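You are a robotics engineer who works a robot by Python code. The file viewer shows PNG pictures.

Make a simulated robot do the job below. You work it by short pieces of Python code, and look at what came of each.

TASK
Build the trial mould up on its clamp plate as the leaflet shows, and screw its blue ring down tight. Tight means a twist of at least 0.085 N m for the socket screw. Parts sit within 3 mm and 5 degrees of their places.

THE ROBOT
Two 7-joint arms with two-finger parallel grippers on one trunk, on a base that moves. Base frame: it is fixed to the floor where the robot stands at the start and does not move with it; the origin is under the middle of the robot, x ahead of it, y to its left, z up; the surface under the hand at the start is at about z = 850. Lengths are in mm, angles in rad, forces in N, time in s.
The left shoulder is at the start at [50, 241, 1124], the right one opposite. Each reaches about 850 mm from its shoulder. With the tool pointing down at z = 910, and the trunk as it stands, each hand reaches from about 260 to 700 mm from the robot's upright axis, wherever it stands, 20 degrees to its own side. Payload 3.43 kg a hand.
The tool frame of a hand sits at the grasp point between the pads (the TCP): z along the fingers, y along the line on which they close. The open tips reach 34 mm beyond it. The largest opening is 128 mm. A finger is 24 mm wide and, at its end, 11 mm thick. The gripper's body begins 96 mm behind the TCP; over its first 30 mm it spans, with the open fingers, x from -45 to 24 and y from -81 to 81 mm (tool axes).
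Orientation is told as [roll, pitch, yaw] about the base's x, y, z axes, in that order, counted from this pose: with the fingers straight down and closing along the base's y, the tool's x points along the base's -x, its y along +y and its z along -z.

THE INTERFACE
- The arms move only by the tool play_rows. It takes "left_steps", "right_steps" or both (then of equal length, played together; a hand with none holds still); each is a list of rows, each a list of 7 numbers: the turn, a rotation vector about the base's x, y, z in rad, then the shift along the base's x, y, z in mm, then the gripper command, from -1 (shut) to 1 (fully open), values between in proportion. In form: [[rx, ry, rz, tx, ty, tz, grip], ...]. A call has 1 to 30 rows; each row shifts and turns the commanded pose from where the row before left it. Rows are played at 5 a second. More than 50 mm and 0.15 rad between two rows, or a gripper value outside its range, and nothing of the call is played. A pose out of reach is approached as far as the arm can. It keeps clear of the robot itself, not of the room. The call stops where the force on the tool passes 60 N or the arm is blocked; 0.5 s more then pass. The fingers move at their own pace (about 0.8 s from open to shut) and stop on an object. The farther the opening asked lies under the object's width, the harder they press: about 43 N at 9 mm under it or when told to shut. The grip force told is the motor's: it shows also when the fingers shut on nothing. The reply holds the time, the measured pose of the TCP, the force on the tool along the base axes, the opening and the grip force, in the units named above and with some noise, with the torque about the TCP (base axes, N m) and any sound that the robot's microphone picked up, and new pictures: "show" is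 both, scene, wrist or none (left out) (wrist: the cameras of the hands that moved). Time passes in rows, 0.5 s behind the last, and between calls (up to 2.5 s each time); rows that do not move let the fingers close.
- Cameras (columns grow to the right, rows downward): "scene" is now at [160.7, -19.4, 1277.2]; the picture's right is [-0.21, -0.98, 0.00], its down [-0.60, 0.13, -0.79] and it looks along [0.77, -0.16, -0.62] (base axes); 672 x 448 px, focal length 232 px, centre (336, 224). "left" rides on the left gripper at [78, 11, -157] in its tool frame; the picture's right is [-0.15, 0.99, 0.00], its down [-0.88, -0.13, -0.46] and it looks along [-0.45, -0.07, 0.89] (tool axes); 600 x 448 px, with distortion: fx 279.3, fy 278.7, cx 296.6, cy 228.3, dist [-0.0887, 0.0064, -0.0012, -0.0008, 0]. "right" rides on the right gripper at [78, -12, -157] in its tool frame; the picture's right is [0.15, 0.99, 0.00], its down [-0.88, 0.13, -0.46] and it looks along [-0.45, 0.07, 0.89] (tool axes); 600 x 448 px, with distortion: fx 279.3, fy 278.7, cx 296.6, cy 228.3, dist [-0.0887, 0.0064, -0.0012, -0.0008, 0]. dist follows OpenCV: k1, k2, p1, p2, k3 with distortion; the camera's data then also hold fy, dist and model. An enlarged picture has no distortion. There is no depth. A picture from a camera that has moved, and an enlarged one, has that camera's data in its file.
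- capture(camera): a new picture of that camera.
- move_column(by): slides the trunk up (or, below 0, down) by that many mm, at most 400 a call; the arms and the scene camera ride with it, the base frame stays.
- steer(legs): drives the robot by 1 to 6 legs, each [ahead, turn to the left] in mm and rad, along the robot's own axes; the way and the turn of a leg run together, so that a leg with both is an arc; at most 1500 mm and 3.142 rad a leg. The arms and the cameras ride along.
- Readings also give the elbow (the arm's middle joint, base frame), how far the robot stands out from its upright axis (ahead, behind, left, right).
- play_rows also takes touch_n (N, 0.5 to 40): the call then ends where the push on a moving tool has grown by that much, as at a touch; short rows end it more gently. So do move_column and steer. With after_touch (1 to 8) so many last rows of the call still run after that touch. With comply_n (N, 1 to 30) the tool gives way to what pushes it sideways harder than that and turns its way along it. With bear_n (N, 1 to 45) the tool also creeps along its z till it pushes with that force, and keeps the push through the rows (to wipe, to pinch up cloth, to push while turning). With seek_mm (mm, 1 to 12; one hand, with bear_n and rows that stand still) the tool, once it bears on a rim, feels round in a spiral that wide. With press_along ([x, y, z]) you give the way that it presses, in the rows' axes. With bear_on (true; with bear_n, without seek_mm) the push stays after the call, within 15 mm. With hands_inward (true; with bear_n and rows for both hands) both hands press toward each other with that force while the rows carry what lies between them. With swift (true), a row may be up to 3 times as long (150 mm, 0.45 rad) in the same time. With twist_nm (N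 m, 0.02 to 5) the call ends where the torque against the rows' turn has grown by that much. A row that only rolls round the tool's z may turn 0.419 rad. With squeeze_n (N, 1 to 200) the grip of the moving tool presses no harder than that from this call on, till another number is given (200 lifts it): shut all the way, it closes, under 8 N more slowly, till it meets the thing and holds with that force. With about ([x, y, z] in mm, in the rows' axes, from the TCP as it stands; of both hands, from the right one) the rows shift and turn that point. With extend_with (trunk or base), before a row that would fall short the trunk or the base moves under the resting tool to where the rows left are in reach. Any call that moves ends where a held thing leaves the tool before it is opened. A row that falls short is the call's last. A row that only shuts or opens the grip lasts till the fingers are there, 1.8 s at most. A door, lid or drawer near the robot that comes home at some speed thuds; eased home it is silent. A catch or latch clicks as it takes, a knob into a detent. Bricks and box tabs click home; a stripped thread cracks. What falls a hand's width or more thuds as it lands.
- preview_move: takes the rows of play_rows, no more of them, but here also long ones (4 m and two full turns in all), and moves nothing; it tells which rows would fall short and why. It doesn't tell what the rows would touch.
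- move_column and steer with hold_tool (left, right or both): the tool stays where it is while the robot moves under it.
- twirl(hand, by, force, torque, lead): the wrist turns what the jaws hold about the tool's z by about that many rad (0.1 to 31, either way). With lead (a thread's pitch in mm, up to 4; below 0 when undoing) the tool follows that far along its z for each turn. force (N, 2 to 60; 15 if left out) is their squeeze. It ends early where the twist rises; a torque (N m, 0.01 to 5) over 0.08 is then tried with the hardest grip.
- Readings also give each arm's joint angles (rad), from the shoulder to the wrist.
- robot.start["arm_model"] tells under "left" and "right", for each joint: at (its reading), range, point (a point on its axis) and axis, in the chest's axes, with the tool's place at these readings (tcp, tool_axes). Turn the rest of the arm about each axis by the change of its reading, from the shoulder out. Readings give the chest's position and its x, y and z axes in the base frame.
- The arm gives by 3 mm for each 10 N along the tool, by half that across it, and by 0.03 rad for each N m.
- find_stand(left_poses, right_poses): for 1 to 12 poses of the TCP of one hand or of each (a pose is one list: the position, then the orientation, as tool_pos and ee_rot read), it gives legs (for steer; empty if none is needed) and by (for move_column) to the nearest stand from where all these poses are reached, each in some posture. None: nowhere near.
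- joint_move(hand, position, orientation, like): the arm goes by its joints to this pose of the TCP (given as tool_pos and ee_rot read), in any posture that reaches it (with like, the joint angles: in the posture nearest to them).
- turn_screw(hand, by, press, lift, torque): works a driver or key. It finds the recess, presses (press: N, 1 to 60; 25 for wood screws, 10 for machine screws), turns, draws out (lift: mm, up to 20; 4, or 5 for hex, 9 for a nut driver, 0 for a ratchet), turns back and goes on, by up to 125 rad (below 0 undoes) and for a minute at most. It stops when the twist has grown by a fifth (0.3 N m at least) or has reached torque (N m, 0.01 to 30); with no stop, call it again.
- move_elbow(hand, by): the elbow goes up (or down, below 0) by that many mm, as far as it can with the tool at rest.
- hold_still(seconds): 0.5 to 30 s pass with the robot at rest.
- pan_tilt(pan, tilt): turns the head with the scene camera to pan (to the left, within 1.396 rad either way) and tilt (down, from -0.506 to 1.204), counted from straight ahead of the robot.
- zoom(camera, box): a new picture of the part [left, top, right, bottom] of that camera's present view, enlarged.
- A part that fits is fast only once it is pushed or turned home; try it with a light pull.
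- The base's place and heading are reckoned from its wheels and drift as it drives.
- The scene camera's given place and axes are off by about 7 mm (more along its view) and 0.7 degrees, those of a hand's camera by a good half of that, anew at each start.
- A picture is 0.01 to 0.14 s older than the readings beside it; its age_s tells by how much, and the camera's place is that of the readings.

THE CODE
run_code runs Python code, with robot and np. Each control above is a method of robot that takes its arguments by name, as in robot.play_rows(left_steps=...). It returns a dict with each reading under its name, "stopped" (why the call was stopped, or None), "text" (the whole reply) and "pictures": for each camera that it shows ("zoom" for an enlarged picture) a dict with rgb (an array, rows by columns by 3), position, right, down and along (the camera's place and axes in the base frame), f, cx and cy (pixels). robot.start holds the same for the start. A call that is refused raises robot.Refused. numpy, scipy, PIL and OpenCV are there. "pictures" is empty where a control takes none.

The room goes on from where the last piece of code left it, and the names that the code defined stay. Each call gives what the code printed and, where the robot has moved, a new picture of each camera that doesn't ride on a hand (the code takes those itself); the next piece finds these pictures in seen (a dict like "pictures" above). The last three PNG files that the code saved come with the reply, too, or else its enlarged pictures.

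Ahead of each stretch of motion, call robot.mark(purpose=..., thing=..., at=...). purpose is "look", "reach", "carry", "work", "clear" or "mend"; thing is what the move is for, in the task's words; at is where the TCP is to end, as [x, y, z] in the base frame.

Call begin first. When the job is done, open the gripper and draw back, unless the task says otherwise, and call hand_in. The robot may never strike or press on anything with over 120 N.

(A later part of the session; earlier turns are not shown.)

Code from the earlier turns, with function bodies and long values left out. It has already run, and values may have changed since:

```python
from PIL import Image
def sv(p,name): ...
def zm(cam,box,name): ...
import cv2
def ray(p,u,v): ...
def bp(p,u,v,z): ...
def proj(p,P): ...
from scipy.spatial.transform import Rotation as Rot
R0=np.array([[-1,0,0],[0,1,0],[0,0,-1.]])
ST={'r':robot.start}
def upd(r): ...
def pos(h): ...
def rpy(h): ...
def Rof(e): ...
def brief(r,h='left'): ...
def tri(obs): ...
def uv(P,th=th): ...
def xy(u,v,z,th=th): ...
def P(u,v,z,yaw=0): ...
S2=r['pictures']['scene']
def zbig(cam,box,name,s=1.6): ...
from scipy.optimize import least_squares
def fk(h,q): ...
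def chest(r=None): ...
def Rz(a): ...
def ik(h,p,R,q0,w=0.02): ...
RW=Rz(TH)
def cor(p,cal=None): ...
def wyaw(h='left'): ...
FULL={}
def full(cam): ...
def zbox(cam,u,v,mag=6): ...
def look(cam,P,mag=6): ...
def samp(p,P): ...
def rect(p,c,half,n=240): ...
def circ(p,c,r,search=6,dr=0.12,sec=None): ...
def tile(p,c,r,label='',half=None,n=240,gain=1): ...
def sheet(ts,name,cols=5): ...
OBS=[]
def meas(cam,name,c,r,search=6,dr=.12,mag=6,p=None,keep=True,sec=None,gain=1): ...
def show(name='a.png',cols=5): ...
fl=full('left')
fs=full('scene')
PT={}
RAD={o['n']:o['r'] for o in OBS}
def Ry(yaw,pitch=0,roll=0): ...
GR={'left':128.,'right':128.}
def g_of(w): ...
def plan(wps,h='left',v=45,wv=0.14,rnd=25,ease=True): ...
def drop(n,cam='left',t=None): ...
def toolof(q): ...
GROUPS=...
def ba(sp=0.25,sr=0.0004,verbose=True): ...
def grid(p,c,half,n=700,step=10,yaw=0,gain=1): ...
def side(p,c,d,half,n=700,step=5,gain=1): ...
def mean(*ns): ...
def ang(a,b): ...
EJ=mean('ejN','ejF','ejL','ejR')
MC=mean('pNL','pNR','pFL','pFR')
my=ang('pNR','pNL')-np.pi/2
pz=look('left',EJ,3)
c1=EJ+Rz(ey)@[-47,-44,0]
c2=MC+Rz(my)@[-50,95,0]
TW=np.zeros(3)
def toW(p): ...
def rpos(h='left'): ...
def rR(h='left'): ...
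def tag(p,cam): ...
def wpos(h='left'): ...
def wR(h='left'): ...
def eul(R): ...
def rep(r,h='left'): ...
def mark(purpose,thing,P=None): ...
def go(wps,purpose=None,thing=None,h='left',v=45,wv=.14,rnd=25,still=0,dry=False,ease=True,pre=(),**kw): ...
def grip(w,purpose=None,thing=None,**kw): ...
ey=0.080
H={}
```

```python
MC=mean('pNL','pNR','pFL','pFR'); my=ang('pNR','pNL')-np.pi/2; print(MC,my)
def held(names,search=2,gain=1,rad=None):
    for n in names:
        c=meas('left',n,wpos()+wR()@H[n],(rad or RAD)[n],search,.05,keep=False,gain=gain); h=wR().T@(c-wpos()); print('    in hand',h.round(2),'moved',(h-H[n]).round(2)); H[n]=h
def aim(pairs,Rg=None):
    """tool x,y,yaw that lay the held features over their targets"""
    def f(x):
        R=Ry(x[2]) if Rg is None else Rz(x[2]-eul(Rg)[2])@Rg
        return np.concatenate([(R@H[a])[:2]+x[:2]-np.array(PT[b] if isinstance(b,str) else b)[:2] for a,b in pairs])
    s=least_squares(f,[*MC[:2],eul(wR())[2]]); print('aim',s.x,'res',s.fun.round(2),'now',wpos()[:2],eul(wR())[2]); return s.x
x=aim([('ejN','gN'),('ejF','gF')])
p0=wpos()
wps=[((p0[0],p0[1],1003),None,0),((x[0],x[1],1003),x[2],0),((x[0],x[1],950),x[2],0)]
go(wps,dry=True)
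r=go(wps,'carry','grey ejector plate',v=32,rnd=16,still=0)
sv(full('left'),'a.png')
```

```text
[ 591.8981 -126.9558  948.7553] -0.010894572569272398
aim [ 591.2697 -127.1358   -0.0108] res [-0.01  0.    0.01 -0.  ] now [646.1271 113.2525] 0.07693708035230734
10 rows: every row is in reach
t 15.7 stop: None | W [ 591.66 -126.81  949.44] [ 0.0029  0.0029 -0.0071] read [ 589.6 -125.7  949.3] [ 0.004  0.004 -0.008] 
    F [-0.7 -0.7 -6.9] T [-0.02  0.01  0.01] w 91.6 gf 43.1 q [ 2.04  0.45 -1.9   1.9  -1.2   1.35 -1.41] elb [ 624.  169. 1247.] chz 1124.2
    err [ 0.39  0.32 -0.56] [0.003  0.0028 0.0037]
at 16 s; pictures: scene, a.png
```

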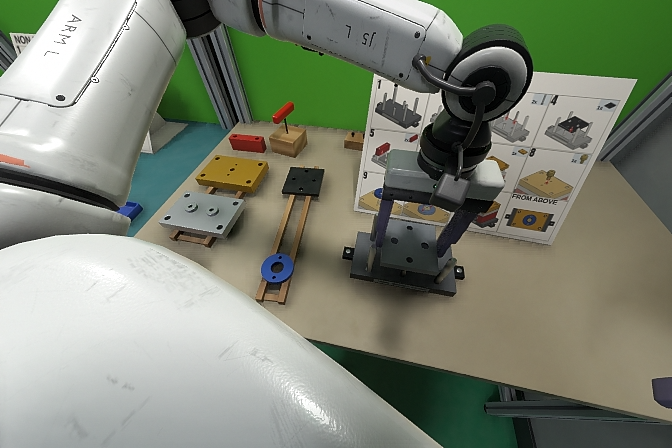

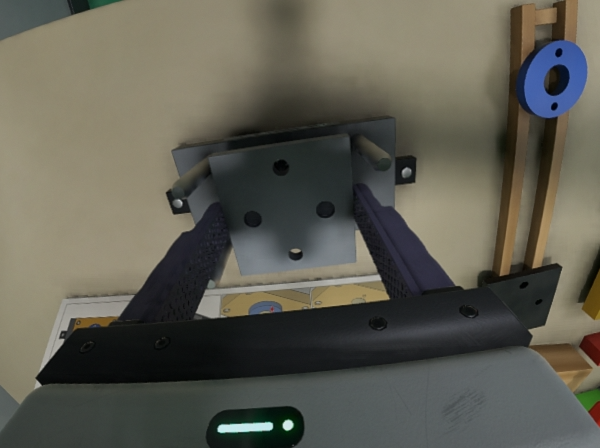

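```python
held(['ejN','ejF','ejL','ejR'],gain=1.5)
for n in ['pNL','pNR','riC','riN','riF']:
    c=meas('left',n,PT[n],RAD[n],3,.06); print('   d',(c-PT[n]).round(2))
for n in ['pNL','pNR']:
    c=meas('scene',n,PT[n],RAD[n],3,.06); print('   d',(c-PT[n]).round(2))
for n in ['ejN','ejF','ejL','ejR']:
    e=wpos()+wR()@H[n]; c=meas('scene',n,e,RAD[n],3,.06,keep=False); print('   d',(c-e).round(2))
show('a.png',5)
```

```text
left ejN [ 558.22 -126.31  926.5 ] r 5.50 in 0.75
    in hand [33.37  0.19 23.05] moved [-0.05 -0.03 -0.  ]
left ejF [ 626.16 -126.89  926.23] r 5.51 in 0.79
    in hand [-34.57   0.1   23.12] moved [ 0.05 -0.02  0.  ]
left ejL [ 592.29 -100.69  926.54] r 6.54 in 0.85
    in hand [-0.51 26.06 22.98] moved [ 0.05 -0.17 -0.  ]
left ejR [ 591.92 -152.57  926.18] r 6.51 in 0.90
    in hand [ -0.51 -25.83  23.19] moved [0.02 0.05 0.  ]
left pNL [559.06 -65.14 948.75] r 3.97 in 1.00
   d [ 1.53 -0.67  0.  ]
left pNR [ 557.74 -188.3   948.75] r 4.00 in 0.79
   d [1.56 0.32 0.  ]
left riC [528.75 102.9  874.45] r 12.18 in 1.00
   d [ 2.   -1.61  0.  ]
left riN [507.91 101.21 874.45] r 3.37 in 1.00
   d [ 2.06 -1.64  0.  ]
left riF [549.57 104.58 874.45] r 3.35 in 1.00
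   d [ 1.82 -1.53  0.  ]
scene pNL [557.46 -64.3  948.75] r 3.99 in 0.96
   d [-0.08  0.17  0.  ]
scene pNR [ 556.1  -188.41  948.75] r 4.00 in 0.94
   d [-0.08  0.22  0.  ]
scene ejN [ 556.78 -126.14  926.5 ] r 5.46 in 0.94
   d [-1.44  0.17  0.  ]
scene ejF [ 625.1  -126.69  926.23] r 5.48 in 0.83
   d [-1.06  0.2   0.  ]
scene ejL [ 591.06 -100.29  926.54] r 6.52 in 0.83
   d [-1.23  0.4   0.  ]
scene ejR [ 590.69 -152.52  926.18] r 6.52 in 0.85
   d [-1.24  0.06  0.  ]
at 16 s; pictures: a.png
```

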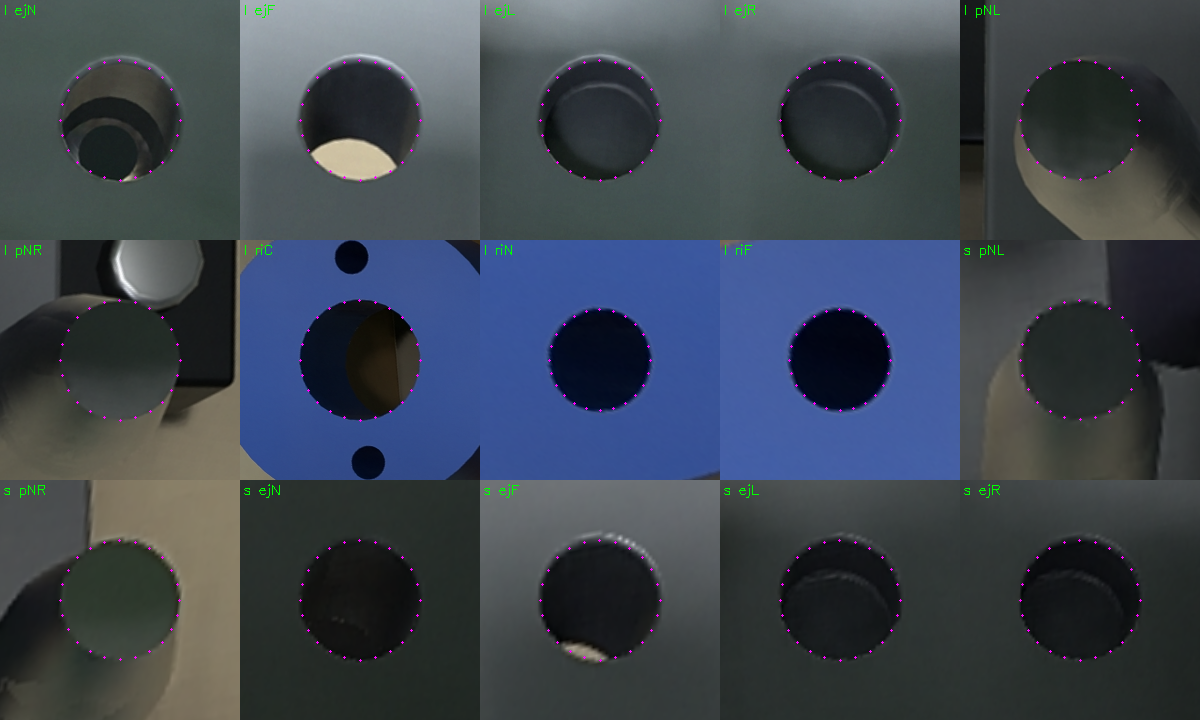

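```python
ba(sp=0.6,verbose=True)
def reg(names=None,yaw=False,cam='left'):
    """true pose = camera's told pose + D, from this view's features"""
    ob=[o for o in OBS if o['p']['cam']==cam and o['p']['t']==ST['r']['t'] and (names is None or o['n'] in names)]
    rs=[(ray(cor(o['p']),*o['px']),PT[o['n']]) for o in ob]; c=wpos()
    def f(x):
        R=Rz(x[3]); out=[]
        for (o,d),X in rs:
            Z=X-(R@(o-c)+c+x[:3]); dd=R@d; out.append((Z-dd*(Z@dd))/(0.05+np.linalg.norm(Z)*.0004))
        return np.r_[np.concatenate(out),x[:3]/([8,8,1] if yaw else 1.2),x[3]/(0.03 if yaw else .001)]
    s=least_squares(f,np.zeros(4),loss='soft_l1',f_scale=2); print('reg',s.x.round(4),'res',np.abs(s.fun[:-4]).reshape(-1,3).max(1).round(1)); return s.x
D=reg(['pNL','pNR'])
x=aim([('ejN','gN'),('ejF','gF')])
```

```text
cal [[3.97, -3.26, -0.71], [-6.62, -10.33, -1.43]] [[-4.9, 9.2, -4.7], [1.9, -7.4, 0.8]] sd [0.36 0.38 0.98] [1.5 1.6 1.5] fp [0.016  0.8984 0.0073] rms 0.049 tip 1.5
bad []
('left', 7.3) [0.16 0.09 0.17] [-0.   -0.31  0.93]
('left', 9.0) [-0.6   0.3   0.27] [-0.15  0.14 -0.62]
('left', 10.4) [ 1.   -0.05  0.18] [ 0.    0.1  -0.11]
('left', 15.7) [ 0.08 -0.65 -1.14] [ 0.14  0.11 -0.11]
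('scene', 7.3) [ 0.26 -0.02  0.15] [-0.01  0.07  0.05]
('scene', 15.7) [ 0.25 -0.03 -0.01] [ 0.    0.04 -0.03]
ejN [613.13 111.42 875.55] [0.53 0.37 1.  ] 4
ejF [681.05 116.87 875.55] [0.6  0.4  1.01] 4
ejL [644.85 140.1  875.55] [0.56 0.41 1.01] 4
ejR [649.09  88.17 875.54] [0.56 0.36 1.01] 4
reN [743.   121.88 872.5 ] [0.7  0.45 1.07] 3
reF [810.95 127.44 872.51] [0.84 0.53 1.08] 3
reL [774.95 150.64 872.5 ] [0.77 0.51 1.08] 2
reR [779.17  98.64 872.5 ] [0.77 0.47 1.08] 2
riC [527.16 104.43 873.79] [0.53 0.4  1.01] 4
riN [506.23 102.7  873.78] [0.55 0.41 1.01] 3
riF [548.14 106.1  873.81] [0.53 0.38 1.01] 4
coNR [589.16 252.38 881.63] [0.6  0.58 1.02] 4
coFR [659.41 251.1  881.63] [0.64 0.58 1.02] 4
coNL [591.43 376.54 881.64] [0.73 0.85 1.03] 3
coFL [661.54 375.31 881.63] [0.77 0.86 1.03] 3
caNR [729.59 249.96 885.75] [0.74 0.63 1.08] 2
caNL [731.8  374.26 885.75] [0.85 0.92 1.08] 3
caFL [801.96 373.05 885.74] [0.96 0.96 1.09] 2
caC [765.77 311.45 885.75] [0.84 0.78 1.09] 2
pNL [558.38 -64.68 947.94] [0.57 0.43 0.98] 5
pNR [ 557.29 -188.84  947.92] [0.68 0.65 0.99] 4
gN [ 558.88 -126.75  906.88] [0.63 0.55 1.05] 3
pFL [628.51 -65.33 947.95] [0.6  0.43 0.98] 2
pFR [ 627.36 -189.47  947.94] [0.74 0.67 0.98] 1
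gF [ 626.95 -127.4   906.89] [0.66 0.55 1.05] 2
reg [-1.0515  0.2527  0.6656 -0.0001] res [0.1 0.1]
aim [ 592.3162 -127.2182   -0.0082] res [ 0.06 -0.   -0.06  0.  ] now [ 591.6588 -126.8134] -0.007134738724037984
at 16 s; pictures: none, as the robot has not moved
```

```python
p0=wpos(); y0=eul(wR())[2]-0.002
T=p0+[1.1,-0.3,0]
r=go([((T[0],T[1],944),y0,0),((T[0],T[1],908),y0,0)],'carry','grey ejector plate',v=5,rnd=0.5,touch_n=12)
```

```text
t 18.2 stop: None | W [ 592.98 -125.64  908.1 ] [-0.0031  0.0018 -0.0079] read [ 592.7 -126.6  910.2] [-0.005  0.    -0.009] 
    F [ 0.6 -0.4 -8.3] T [-0.02  0.01  0.01] w 91.6 gf 43.5 q [ 1.96  0.45 -1.94  1.92 -1.29  1.27 -1.38] elb [ 634.  159. 1225.] chz 1124.2
    err [0.23 1.48 0.1 ] [-0.0031  0.0018  0.0012]
at 18 s; pictures: scene
```

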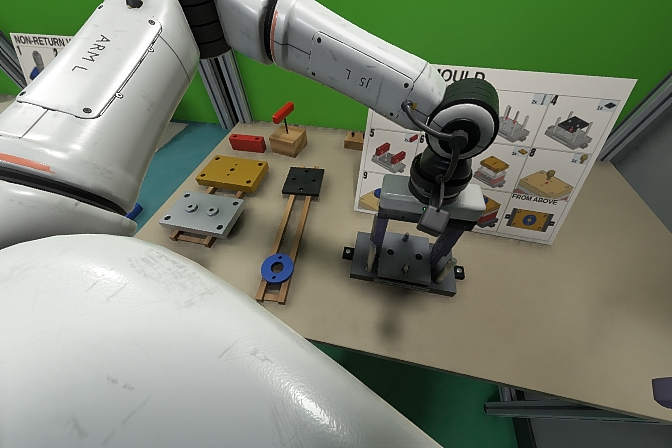

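```python
for n in ['pNL','pNR','gN','gF']:
    c=meas('left',n,PT[n],RAD[n],3,.06,gain=1.5); print('   d',(c-PT[n]).round(2))
D=reg(['pNL','pNR','gN','gF']); print('true',wpos()+D[:3])
held(['ejL','ejR'],gain=1.5)
show('a.png',6)
p0=wpos()
r=go([(p0+[0,0,-5],None,0)],'carry','grey ejector plate',v=1.3,ease=False,touch_n=7)
```

```text
left pNL [558.7  -64.22 947.94] r 3.97 in 0.92
   d [0.32 0.46 0.  ]
left pNR [ 557.42 -186.54  947.92] r 3.94 in 0.94
   d [0.13 2.31 0.  ]
left gN [ 559.35 -125.47  906.88] r 2.99 in 0.90
   d [0.46 1.28 0.  ]
left gF [ 626.76 -126.1   906.89] r 3.00 in 0.88
   d [-0.19  1.3   0.  ]
reg [-0.919  -1.1065  1.6728  0.0005] res [0.2 0.9 0.3 0.5]
true [ 592.065  -126.7447  909.7686]
left ejL [593.6  -99.76 885.03] r 6.52 in 0.86
    in hand [-0.45 25.95 22.98] moved [ 0.06 -0.1   0.  ]
left ejR [ 593.32 -151.57  884.99] r 6.51 in 0.88
    in hand [ -0.59 -25.85  23.19] moved [-0.07 -0.03 -0.  ]
t 19.5 stop: None | W [ 591.8  -125.77  904.16] [-0.003   0.0035 -0.0081] read [ 592.6 -126.6  905. ] [-0.007  0.    -0.009] 
    F [-0.5 -0.4 -7.7] T [-0.   -0.02  0.03] w 91.6 gf 42.4 q [ 1.95  0.45 -1.95  1.92 -1.3   1.26 -1.38] elb [ 631.  160. 1223.] chz 1124.2
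    err [-1.18 -0.14  1.07] [ 0.0002  0.0017 -0.0002]
at 20 s; pictures: scene, a.png
```

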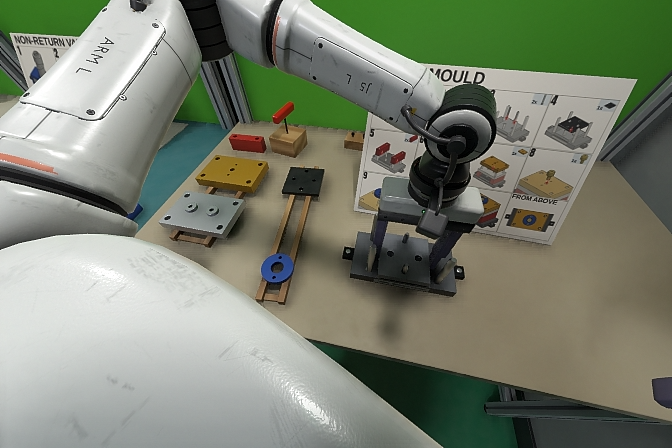

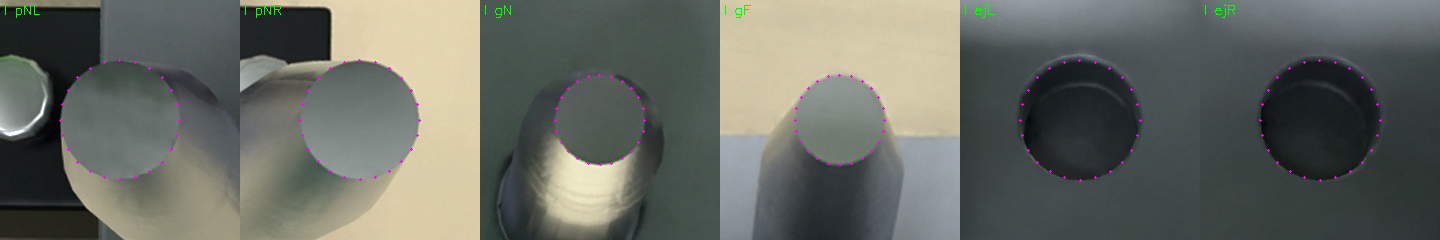

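```python
def rel(d,n=1,w=None,rv=(0,0,0),purpose=None,thing=None,still=0,post=(),**kw):
    w=GR['left'] if w is None else w
    if purpose: mark(purpose,thing,wpos()+d)
    rows=[[float(x) for x in np.r_[RW@np.array(rv,float)/n,RW@np.array(d,float)/n,g_of(w)]]]*n+[[0,0,0,0,0,0,g_of(w)]]*still+list(post)
    r=upd(robot.play_rows(left_steps=rows,**kw)); GR['left']=(rows[-1][6]+1)*64; rep(r); return r
r=rel([0,0,-3],3,touch_n=5)
```

```text
t 20.8 stop: stopped in row 3 (left hand): the force on the tool changed by as much as was asked; the commanded pose now lies on the row's line, as far along as the tool got | W [ 593.07 -127.15  902.74] [-0.0036 -0.0012 -0.0077] read [ 592.6 -126.8  904.1] [-0.005 -0.002 -0.008] 
    F [ 1.8  0.2 -6.9] T [-0.01 -0.11 -0.03] w 92.2 gf 43.3 q [ 1.95  0.45 -1.95  1.92 -1.31  1.27 -1.37] elb [ 631.  160. 1223.] chz 1124.2
    stopped in row 3 (left hand): the force on the tool changed by as much as was asked; the commanded pose now lies on the row's line, as far along as the tool got
at 21 s; pictures: scene
```

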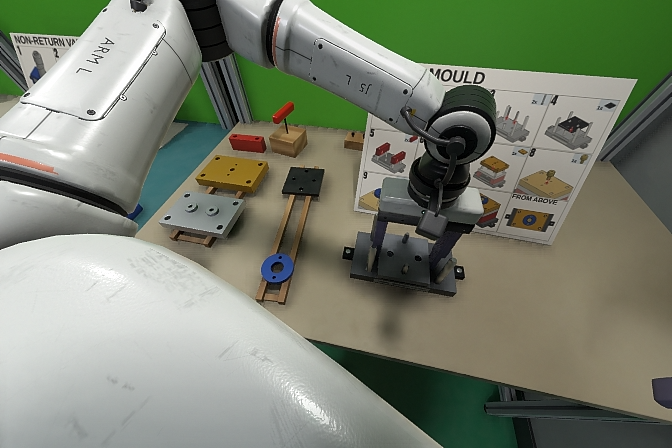

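```python
def cpos(): return toolof(full('left'))[0]
def cR(): return toolof(full('left'))[1]
def wpos(h='left'): return (0.35*cpos()+0.65*rpos()) if h=='left' else rpos(h)
def wR(h='left'): return Rot.from_matrix(np.array([cR(),rR()])).mean().as_matrix() if h=='left' else rR(h)
def rep(r,h='left'):
    print('t',r['t'],'| cam',cpos().round(2),eul(cR()).round(4),'read',rpos(h).round(1),eul(rR(h)).round(3),'\n    F',(RW.T@r[h+'_wrist_force']).round(1),'T',(RW.T@r[h+'_ft_torque']).round(2),'w',r[h+'_grip_width'],'gf',r[h+'_finger_force'],'q',np.round(r[h+'_joint angles'],2),'elb',(RW.T@(r[h+'_elbow']-TW)).round(),'chz',r['chest position'][2])
    for l in r['text'].split('\n'):
        if not l.startswith(('t:','left_tool','left_ee','left_wrist_force:','left_ft_torque:','left_grip','left_finger','left_joint','left_elbow','right_','trunk','robot x','stands','chest','head','left joints')): print('   ',l)
r=grip(104,'clear','grey ejector plate')
for n in ['pNL','pNR','gN','gF']: meas('left',n,PT[n],RAD[n],3,.06,gain=1.5)
MC=mean('pNL','pNR','pFL','pFR')
for n,s in (('kL',1),('kR',-1)):
    RAD[n]=6.52; PT[n]=meas('left',n,[MC[0],MC[1]+26*s,881],6.52,3,.05,gain=1.5)
GROUPS.append(['kL','kR']); show('a.png',6)
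p0=wpos()
wps=[((p0[0],p0[1],1005),None,104),((680,40,1035),0.0,60),((880,85,1035),0.05,26)]
go(wps,dry=True)
```

```text
t 22.4 | cam [ 593.01 -127.1   902.6 ] [-0.0034 -0.0008 -0.0075] read [ 592.6 -126.8  904. ] [-0.005  0.    -0.008] 
    F [ 1.3 -0.9  0.6] T [ 0.04 -0.05 -0.02] w 103.8 gf 0.0 q [ 1.95  0.45 -1.95  1.92 -1.31  1.27 -1.37] elb [ 631.  162. 1224.] chz 1124.2
    left_mean force: [0.49, -0.26, -1.02]
left pNL [558.85 -65.47 947.94] r 3.98 in 0.83
left pNR [ 557.59 -188.09  947.92] r 3.96 in 0.93
left gN [ 559.48 -126.86  906.88] r 2.99 in 0.90
left gF [ 627.   -127.51  906.89] r 3.00 in 0.92
left kL [ 593.05 -101.21  881.  ] r 6.50 in 0.83
left kR [ 592.7  -152.68  881.  ] r 6.46 in 0.86
13 rows: every row is in reach
at 22 s; pictures: scene, a.png
```

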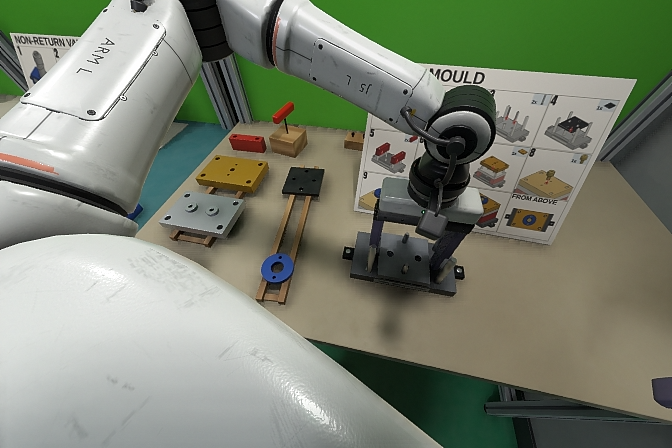

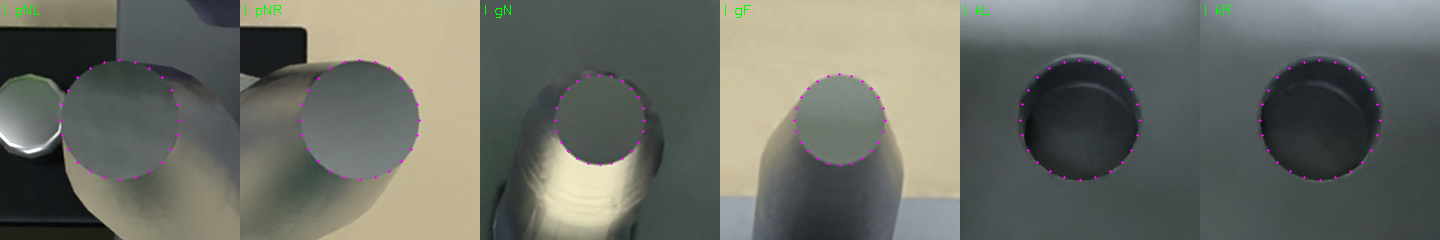

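```python
q=cor(fs); BL=bp(q,353.5,210,851); BR=bp(q,551,243,851); o,d1=ray(q,376,60); o,d2=ray(q,637.5,79)
s=np.linalg.lstsq(np.stack([-d1,d2],1),BR-BL,rcond=None)[0]; print(BL,BR,np.linalg.norm(BL-BR),o+s[0]*d1,o+s[1]*d2)
r=go(wps,'reach','ejector pin',rnd=40)
sv(full('left'),'a.png')
```

```text
[716.8887 -12.5875 851.    ] [ 702.6608 -437.5962  851.    ] 425.24679494992546 [ 865.1445  -19.4192 1113.6077] [ 850.6662 -444.4176 1112.7393]
t 25.6 | cam [ 878.55   85.2  1034.09] [0.0014 0.0026 0.047 ] read [ 878.6   84.4 1036.1] [0.001 0.002 0.045] 
    F [ 0.7  0.3 -0.2] T [-0.01  0.03 -0.01] w 26.0 gf 0.0 q [ 1.99  0.69 -1.91  0.91 -1.28  1.72 -2.5 ] elb [ 623.  237. 1222.] chz 1124.4
    err [-1.43 -0.32  0.4 ] [ 0.0011  0.0023 -0.004 ]
at 26 s; pictures: scene, a.png
```

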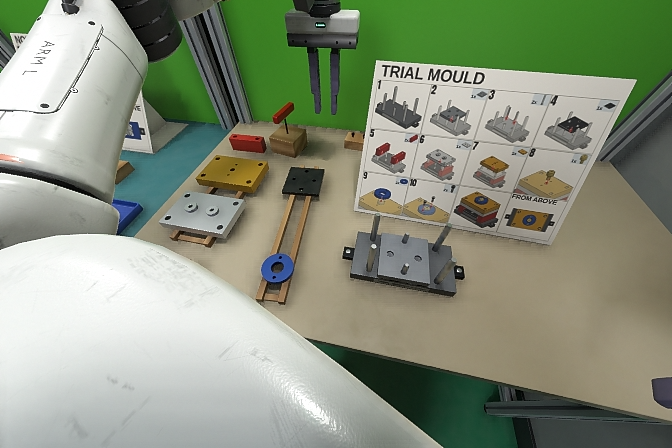

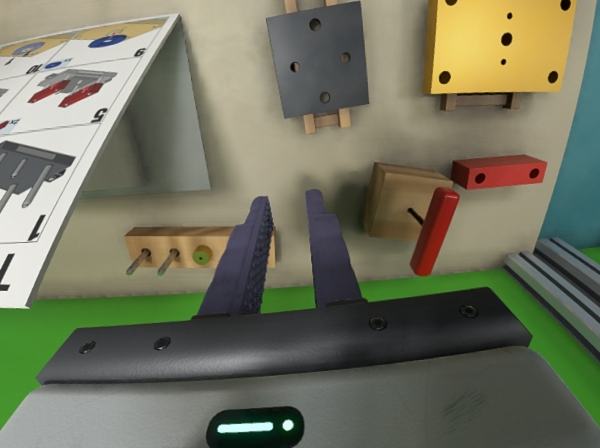

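```python
fl2=full('left')
for n in ['reN','reF','reL','reR','caC','caFL']:
    c=meas('left',n,PT[n],RAD[n],3,.06); print('   d',(c-PT[n]).round(2))
for n,(u,v,z,r_) in {'caFR':(445,77,886,6.3),'caN':(510,16,886,2.7),'caF':(503,60,886,2.7),'r2R':(481,178,888,6.3),'r2L':(535,173,888,6.3)}.items():
    PT[n]=meas('left',n,bp(fl2,u,v,z),r_,2,.15); RAD[n]=OBS[-1]['r']
    meas('scene',n,PT[n],RAD[n],7,.08)
GROUPS[4]+=['caFR','caN','caF']; GROUPS.append(['r2R','r2L'])
for n in ['kL','kR']: meas('scene',n,PT[n],RAD[n],3,.06)
show('a.png',6)
ZP=zbox('left',170,255,5); ZK=zbox('left',430,225,4); ZKs=zbox('scene',286,128,6); ZS=zbox('scene',355,140,6)
Image.fromarray(np.hstack([ZP['rgb'][:446],ZK['rgb'][:446]])).resize((1800,669),Image.LANCZOS).save('b.png')
Image.fromarray(np.hstack([ZKs['rgb'][:440],ZS['rgb'][:440]])).save('c.png')
print('leaf TL',tri([(fl2,26,308),(cor(fs),376,60)]),'BL',tri([(fl2,176,14),(cor(fs),353.5,210)]))
print('block',bp(fl2,134,227,850),bp(fl2,273,229,850),'wall',bp(fl2,100,299,850),bp(fl2,450,274,850),'leafbase',bp(fl2,210,190,850))
```

```text
left reN [742.63 122.47 872.5 ] r 5.56 in 0.93
   d [-0.38  0.58  0.  ]
left reF [810.36 128.1  872.51] r 5.64 in 0.99
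   d [-0.6   0.67  0.  ]
left reL [774.34 151.19 872.5 ] r 4.76 in 0.82
   d [-0.61  0.55  0.  ]
left reR [778.67  99.44 872.5 ] r 4.87 in 0.86
   d [-0.5   0.81  0.  ]
left caC [765.19 311.31 885.75] r 6.21 in 1.00
   d [-0.58 -0.14  0.  ]
left caFL [801.14 372.72 885.74] r 6.30 in 1.00
   d [-0.81 -0.32  0.  ]
left caFR [799.13 248.77 886.  ] r 6.32 in 1.00
scene caFR [799.41 248.94 886.  ] r 6.20 in 0.79
left caN [744.28 311.46 886.  ] r 3.04 in 1.00
scene caN [744.46 312.03 886.  ] r 2.88 in 0.90
left caF [786.16 310.82 886.  ] r 3.03 in 1.00
scene caF [786.52 311.33 886.  ] r 2.93 in 0.85
left r2R [908.92 304.53 888.  ] r 6.49 in 1.00
scene r2R [910.85 305.   888.  ] r 6.29 in 0.75
left r2L [907.78 374.62 888.  ] r 6.47 in 0.97
scene r2L [909.76 375.27 888.  ] r 6.27 in 0.68
scene kL [ 592.25 -100.46  881.  ] r 6.74 in 1.00
scene kR [ 591.98 -152.54  881.  ] r 6.71 in 0.94
leaf TL (array([ 863.7951,  -19.3863, 1113.7733]), [0.24, 0.24]) BL (array([713.7657, -14.3087, 855.3647]), [1.52, 1.52])
block [ 949.2676 -143.6943  850.    ] [970.9488  50.9161 850.    ] wall [1074.3369 -255.1164  850.    ] [1076.0859  314.1081  850.    ] leafbase [906.9199 -22.709  850.    ]
at 26 s; pictures: a.png, b.png, c.png
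```

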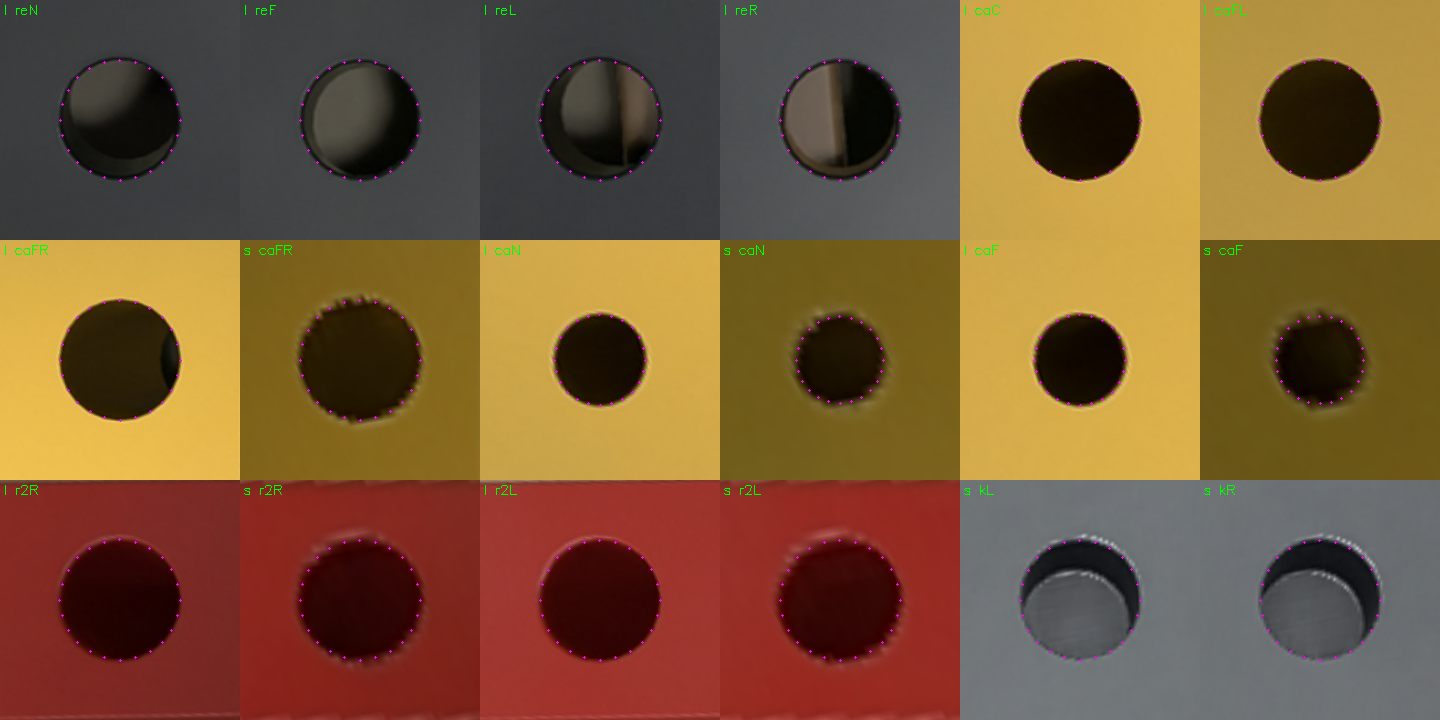

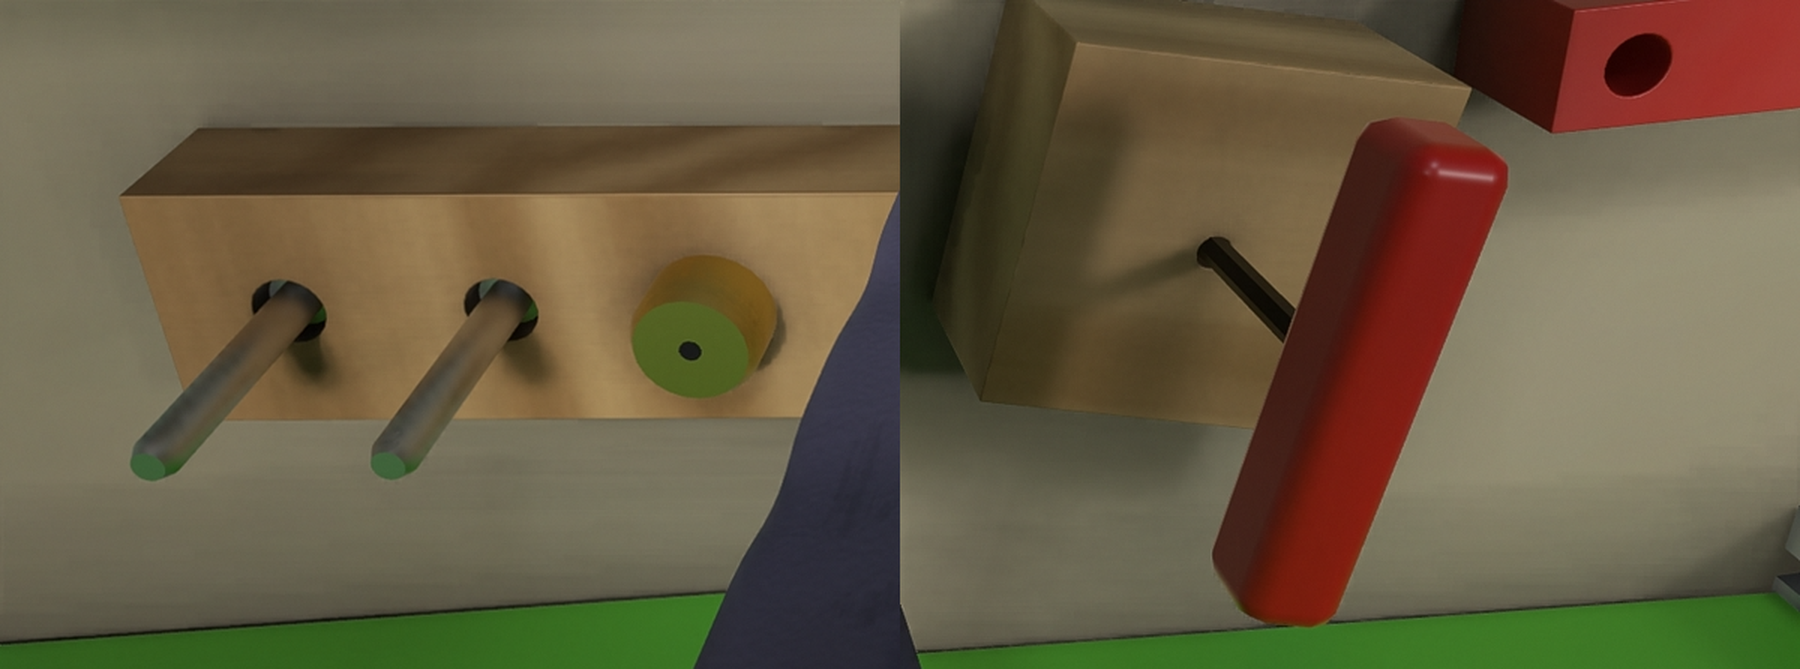

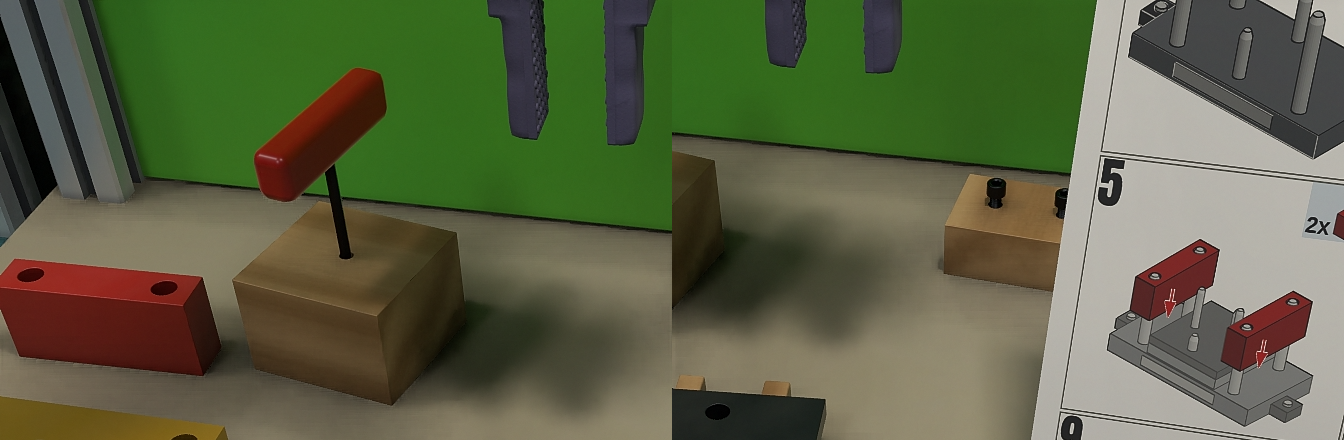

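```python
def ztop(p,px,XY):
    o,d=ray(cor(p),*px); s=((np.array(XY)[:2]-o[:2])@d[:2])/(d[:2]@d[:2]); return o+s*d
ba(sp=0.7,sr=0.0015,verbose=True)
ZP=cor(ZP); ZK=cor(ZK); ZKs=cor(ZKs); ZS=cor(ZS)
b0=bp(ZP,198/1.5,128/1.5,849.5); bt=ztop(ZP,(121/1.5,196/1.5),b0); print('block',b0,bt)
b1=bp(ZS,944-672,273,849.5); print(b1,ztop(ZS,(945-672,226),b1))
zb=bt[2]
for n,a,c in (('pinB',(289,310),(148,466)),('pinA',(501,309),(388,465))):
    B=bp(ZP,a[0]/1.5,a[1]/1.5,zb); T=ztop(ZP,(c[0]/1.5,c[1]/1.5),B); print(n,B,T); PT[n]=T; PT[n+'h']=B
print('bush',bp(ZP,690/1.5,350/1.5,zb+16),'screw',bp(ZS,996-672,205,zb))
print('keyhole',tri([(ZK,(1214-900)/1.5,253/1.5),(ZKs,346,256)]),'handle corner',tri([(ZK,(1425-900)/1.5,165/1.5),(ZKs,286,163)]))
```

```text
cal [[3.69, -3.08, -0.76], [-5.97, -10.1, -0.6]] [[-4.1, 10.5, -5.2], [2.7, -9.3, 0.3]] sd [0.38 0.39 1.01] [1.5 1.6 1.3] fp [0.0158 0.908  0.0066] rms 0.041 tip 1.6
bad []
('left', 7.3) [0.31 0.03 0.71] [-0.03 -0.56  0.7 ]
('left', 9.0) [-0.46  0.02  0.7 ] [-0.98  0.46 -1.02]
('left', 10.4) [ 1.18 -0.15  0.53] [-0.03  0.73 -0.52]
('left', 15.7) [ 0.31 -0.49 -0.21] [0.99 0.53 0.02]
('left', 18.2) [-0.79  0.13 -0.99] [ 0.01 -0.5  -0.97]
('left', 22.4) [ 0.41 -0.24 -0.84] [ 0.06  0.29 -0.83]
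('left', 25.6) [-0.27  0.63 -0.33] [-0.28 -0.2   0.7 ]
('scene', 7.3) [ 0.14 -0.03  0.  ] [-0.3   0.31  0.08]
('scene', 15.7) [0.2  0.07 0.05] [-0.1   0.28 -0.03]
('scene', 25.6) [0.12 0.09 0.13] [-0.03  0.42  0.05]
ejN [613.19 111.63 875.36] [0.55 0.37 1.03] 4
ejF [681.05 117.19 875.37] [0.6  0.38 1.04] 4
ejL [644.86 140.35 875.37] [0.58 0.4  1.04] 4
ejR [649.15  88.45 875.35] [0.56 0.35 1.03] 4
reN [742.84 122.26 872.53] [0.65 0.41 1.06] 4
reF [810.71 127.91 872.52] [0.74 0.46 1.06] 4
reL [774.66 151.04 872.55] [0.7  0.46 1.06] 3
reR [778.97  99.14 872.52] [0.69 0.42 1.06] 3
riC [527.28 104.53 873.59] [0.55 0.4  1.06] 4
riN [506.36 102.79 873.59] [0.56 0.42 1.06] 3
riF [548.24 106.22 873.61] [0.55 0.39 1.06] 4
coNR [589.01 252.44 881.66] [0.64 0.56 1.09] 4
coFR [659.2  251.26 881.65] [0.67 0.56 1.09] 4
coNL [591.15 376.58 881.67] [0.76 0.8  1.09] 3
coFL [661.22 375.44 881.66] [0.78 0.79 1.09] 3
caNR [729.26 250.15 885.89] [0.73 0.58 1.1 ] 2
caNL [731.36 374.39 885.89] [0.83 0.82 1.11] 3
caFL [801.44 373.23 885.9 ] [0.91 0.84 1.11] 3
caC [765.38 311.63 885.88] [0.81 0.69 1.1 ] 3
pNL [558.75 -64.56 947.45] [0.52 0.38 1.  ] 7
pNR [ 557.71 -188.52  947.43] [0.58 0.54 1.01] 6
gN [ 559.33 -126.55  906.38] [0.55 0.44 1.05] 5
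pFL [628.85 -65.09 947.46] [0.54 0.38 1.  ] 2
pFR [ 627.76 -189.1   947.45] [0.65 0.55 1.  ] 1
gF [ 627.37 -127.07  906.39] [0.58 0.43 1.05] 4
kL [ 593.52 -100.57  879.36] [0.86 0.42 1.75] 2
kR [ 593.25 -152.72  879.36] [0.87 0.58 1.76] 2
caFR [799.44 249.   885.88] [0.8 0.6 1.1] 2
caN [744.38 311.94 885.89] [0.8  0.7  1.11] 2
caF [786.41 311.3  885.89] [0.84 0.71 1.11] 2
r2R [909.16 304.2  889.02] [1.05 0.84 1.26] 2
r2L [908.03 374.31 889.02] [1.11 1.02 1.26] 2
block [ 949.4353 -143.4185  849.5   ] [ 949.6031 -143.3127  876.6259]
[968.4784  54.5481 849.5   ] [968.4703  54.5984 876.2478]
pinB [ 976.397  -121.2781  876.6259] [ 976.3689 -121.3011  925.1332]
pinA [980.0068 -81.5602 876.6259] [979.9756 -81.592  925.2086]
bush [982.5765 -41.0467 892.6259] screw [991.5435  32.3421 876.6259]
keyhole (array([936.9157, 218.5847, 899.4132]), [0.15, 0.15]) handle corner (array([892.4536, 219.5147, 968.0847]), [0.95, 0.95])
at 26 s; pictures: none, as the robot has not moved
```

```python
import os,glob
print([f for f in sorted(glob.glob('**/*',recursive=True)) if 'zoom' not in f][:80]); print(list(FULL))
A=cor(FULL[('scene',9.0)]); B=cor(FULL[('scene',15.7)])
def crop(p,box,s): return np.array(Image.fromarray(p['rgb']).crop(box).resize(((box[2]-box[0])*s,(box[3]-box[1])*s),Image.LANCZOS))
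Image.fromarray(np.clip(np.hstack([crop(A,(185,0,335,150),5),crop(B,(375,70,525,220),5)])*1.5,0,255).astype(np.uint8)).save('a.png')
ZH=zbox('scene',323,35,6); Image.fromarray(np.clip(ZH['rgb']*1.6,0,255).astype(np.uint8)).save('b.png')
Image.fromarray(np.clip(crop(S2,(440,60,672,300),4)*1.5,0,255).astype(np.uint8)).save('c.png')
```

```text
['a.png', 'b.png', 'c.png', 'now.json', 'pics', 'pics/000_left.json', 'pics/000_left.png', 'pics/000_right.json', 'pics/000_right.png', 'pics/000_scene.json', 'pics/000_scene.png', 'pics/001_scene.json', 'pics/001_scene.png', 'pics/003_left.json', 'pics/003_left.png', 'pics/004_right.json', 'pics/004_right.png', 'pics/011_left.json', 'pics/011_left.png', 'pics/012_right.json', 'pics/012_right.png', 'pics/014_left.json', 'pics/014_left.png', 'pics/015_scene.json', 'pics/015_scene.png', 'pics/028_scene.json', 'pics/028_scene.png', 'pics/029_scene.json', 'pics/029_scene.png', 'pics/030_scene.json', 'pics/030_scene.png', 'pics/038_left.json', 'pics/038_left.png', 'pics/040_scene.json', 'pics/040_scene.png', 'pics/041_scene.json', 'pics/041_scene.png', 'pics/042_left.json', 'pics/042_left.png', 'pics/043_scene.json', 'pics/043_scene.png', 'pics/044_left.json', 'pics/044_left.png', 'pics/045_left.json', 'pics/045_left.png', 'pics/046_left.json', 'pics/046_left.png', 'pics/047_left.json', 'pics/047_left.png', 'pics/048_left.json', 'pics/048_left.png', 'pics/049_left.json', 'pics/049_left.png', 'pics/056_left.json', 'pics/056_left.png', 'pics/057_scene.json', 'pics/057_scene.png', 'pics/110_left.json', 'pics/110_left.png', 'pics/111_scene.json', 'pics/111_scene.png', 'pics/112_left.json', 'pics/112_left.png', 'pics/113_scene.json', 'pics/113_scene.png', 'pics/144_left.json', 'pics/144_left.png', 'pics/145_scene.json', 'pics/145_scene.png',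 'pics/154_left.json', 'pics/154_left.png', 'pics/159_scene.json', 'pics/159_scene.png', 'pics/162_left.json', 'pics/162_left.png', 'pics/163_scene.json', 'pics/163_scene.png', 'pics/173_scene.json', 'pics/173_scene.png', 'pics/181_left.json']
[('left', 9.0), ('scene', 9.0), ('left', 10.4), ('left', 11.7), ('left', 15.7), ('scene', 15.7), ('left', 18.2), ('left', 19.5), ('left', 20.8), ('left', 22.4), ('left', 25.6), ('scene', 25.6)]
at 26 s; pictures: a.png, b.png, c.png
```

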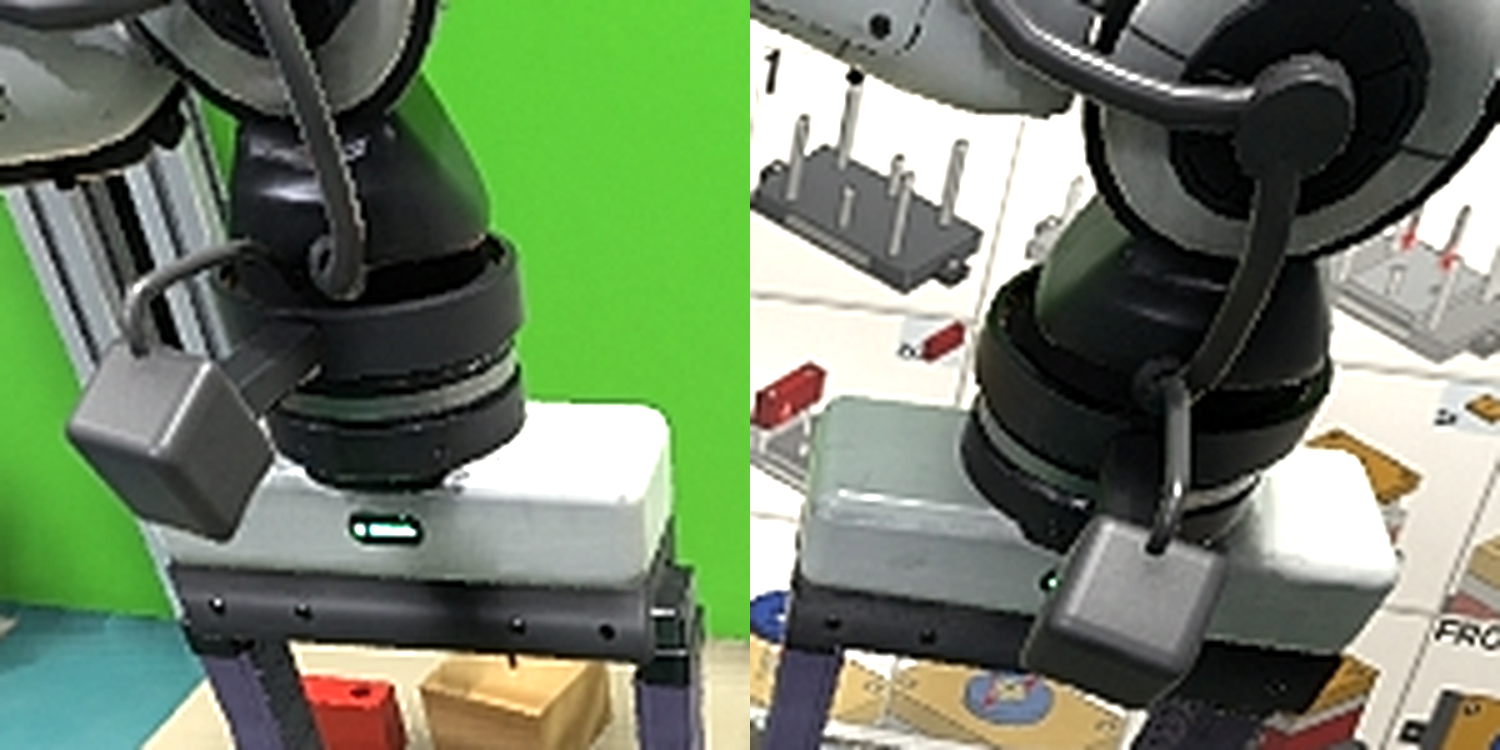

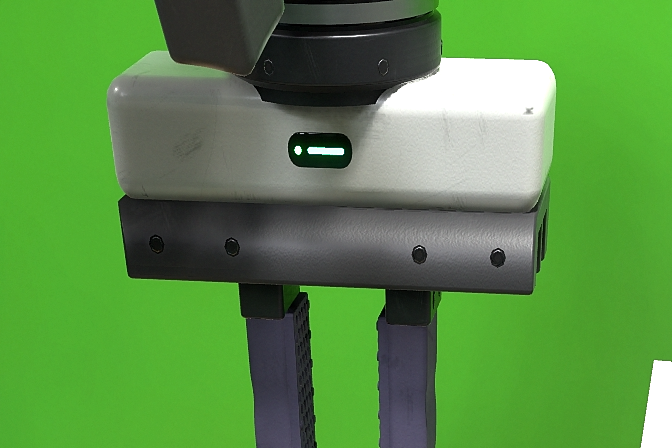

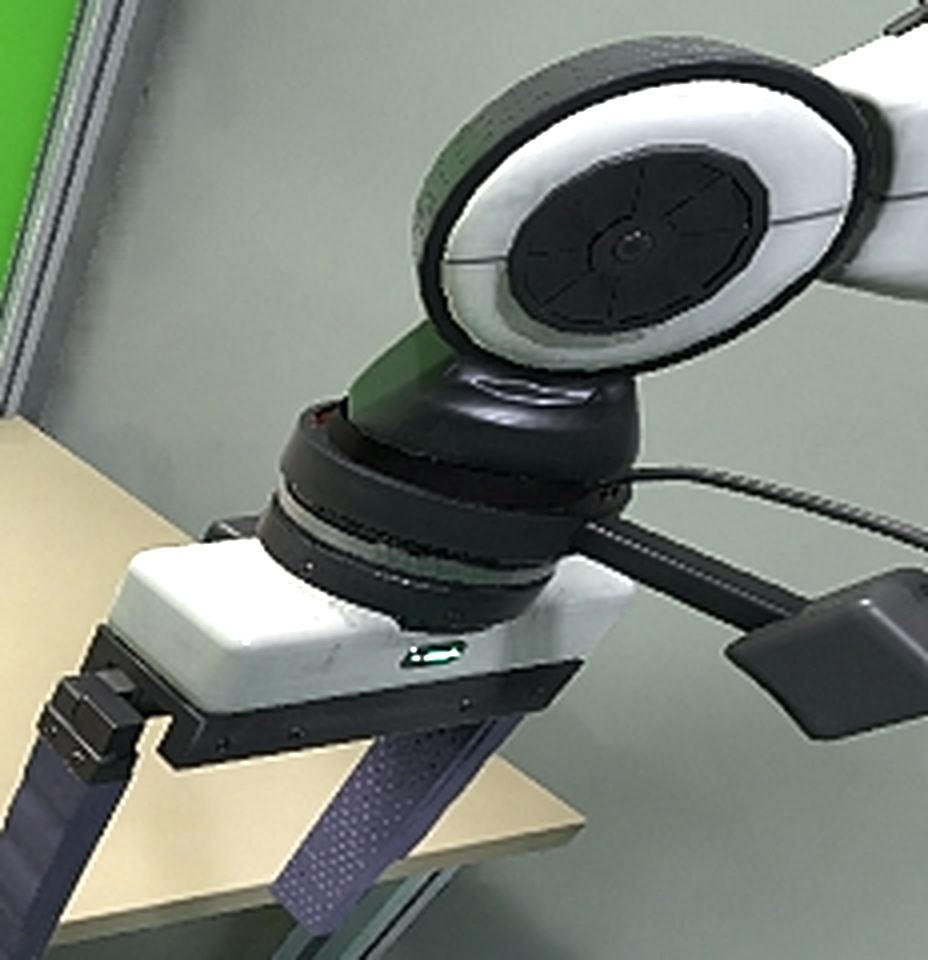

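```python
def intool(p,t):
    c,R=toolof(FULL[('left',t)]); q=dict(cor(p))
    q['position']=R.T@(q['position']-c)
    for k in ('right','down','along'): q[k]=R.T@q[k]
    return q
At,Bt=intool(A,9.0),intool(B,15.7)
for n,a,b_ in [('outer+y',(66,430),(1060,612)),('outer-y',(160,455),(1198,645)),('top-y',(212,362),(1228,548)),('low-y',(232,540),(1160,708)),('cable',(135,295),(1178,488))]:
    print(n,tri([(At,185+a[0]/5,a[1]/5),(Bt,375+(b_[0]-750)/5,70+b_[1]/5)]))
Ht=intool(ZH,25.6)
for px in [(127,277),(532,294),(110,95),(545,100)]:
    o,d=ray(Ht,*px); print(o+d*(22-o[0])/d[0])
c,C=chest(); cw=RW.T@(c-TW); hd0=np.arctan2((RW.T@C)[1,0],(RW.T@C)[0,0]); print(cw,hd0,RW.T@np.array(ST['r']['robot x, y, heading']))
print('edge',[bp(cor(fl),u/2,v/2,849.5).round() for u,v in [(190,292),(400,124),(570,4)]])
for hd in (-0.8,-0.9,-1.0,-1.1):
  for dz in (0,60):
    sh=cw+Rz(hd)@[50,241,dz]
    print(hd,dz,sh.round(),{n:int(np.linalg.norm(np.array(P)+[0,0,236]-sh)) for n,P in dict(pinB=(976,-121,939),pinBup=(976,-121,975),pinA=(980,-82,939),via=(985,40,990),bush=(983,-41,914),scr=(991,32,916),key=(937,219,975),keyup=(937,219,1040),red2=(908,339,900),ret=(777,125,899),kL=(593,-100,945),kLup=(593,-100,1030)).items()})
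```

```text
outer+y (array([  90.9137,   25.7336, -176.2476]), [0.91, 0.91])
outer-y (array([  96.1467,    4.9943, -176.1511]), [2.16, 2.16])
top-y (array([  78.1355,    0.2922, -183.8881]), [0.81, 0.81])
low-y (array([  89.8049,    1.7708, -156.6601]), [0.51, 0.51])
cable (array([  76.5254,   11.7364, -193.3824]), [0.67, 0.67])
[ 22.      64.5476 -96.9914]
[ 22.     -64.2648 -96.7066]
[  22.       62.1594 -140.5555]
[  22.      -65.187  -141.8994]
[ 195.4357  -40.7487 1124.4   ] -0.40909523431808176 [193.6986 -44.774   -0.789 ]
edge [array([ 423., -164.,  850.]), array([425.,  62., 850.]), array([427., 204., 850.])]
-0.8 0 [ 403.   91. 1124.] {'pinB': 613, 'pinBup': 617, 'pinA': 604, 'via': 592, 'bush': 595, 'scr': 591, 'key': 555, 'keyup': 569, 'red2': 562, 'ret': 375, 'kL': 275, 'kLup': 304}
-0.8 60 [ 403.   91. 1184.] {'pinB': 610, 'pinBup': 611, 'pinA': 602, 'via': 585, 'bush': 595, 'scr': 591, 'key': 549, 'keyup': 556, 'red2': 564, 'ret': 378, 'kL': 269, 'kLup': 281}
-0.9 0 [ 415.   70. 1124.] {'pinB': 594, 'pinBup': 598, 'pinA': 586, 'via': 579, 'bush': 578, 'scr': 577, 'key': 549, 'keyup': 563, 'red2': 561, 'ret': 366, 'kL': 252, 'kLup': 283}
-0.9 60 [ 415.   70. 1184.] {'pinB': 592, 'pinBup': 592, 'pinA': 584, 'via': 572, 'bush': 579, 'scr': 577, 'key': 543, 'keyup': 550, 'red2': 563, 'ret': 369, 'kL': 245, 'kLup': 259}
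-1.0 0 [ 425.   47. 1124.] {'pinB': 578, 'pinBup': 582, 'pinA': 571, 'via': 568, 'bush': 565, 'scr': 566, 'key': 546, 'keyup': 560, 'red2': 564, 'ret': 360, 'kL': 230, 'kLup': 264}
-1.0 60 [ 425.   47. 1184.] {'pinB': 575, 'pinBup': 576, 'pinA': 569, 'via': 561, 'bush': 565, 'scr': 566, 'key': 540, 'keyup': 547, 'red2': 566, 'ret': 363, 'kL': 223, 'kLup': 237}
-1.1 0 [ 433.   24. 1124.] {'pinB': 564, 'pinBup': 568, 'pinA': 559, 'via': 561, 'bush': 554, 'scr': 558, 'key': 547, 'keyup': 561, 'red2': 570, 'ret': 358, 'kL': 210, 'kLup': 247}
-1.1 60 [ 433.   24. 1184.] {'pinB': 562, 'pinBup': 562, 'pinA': 557, 'via': 553, 'bush': 554, 'scr': 559, 'key': 541, 'keyup': 548, 'red2': 572, 'ret': 362, 'kL': 202, 'kLup': 218}
at 26 s; pictures: none, as the robot has not moved
```

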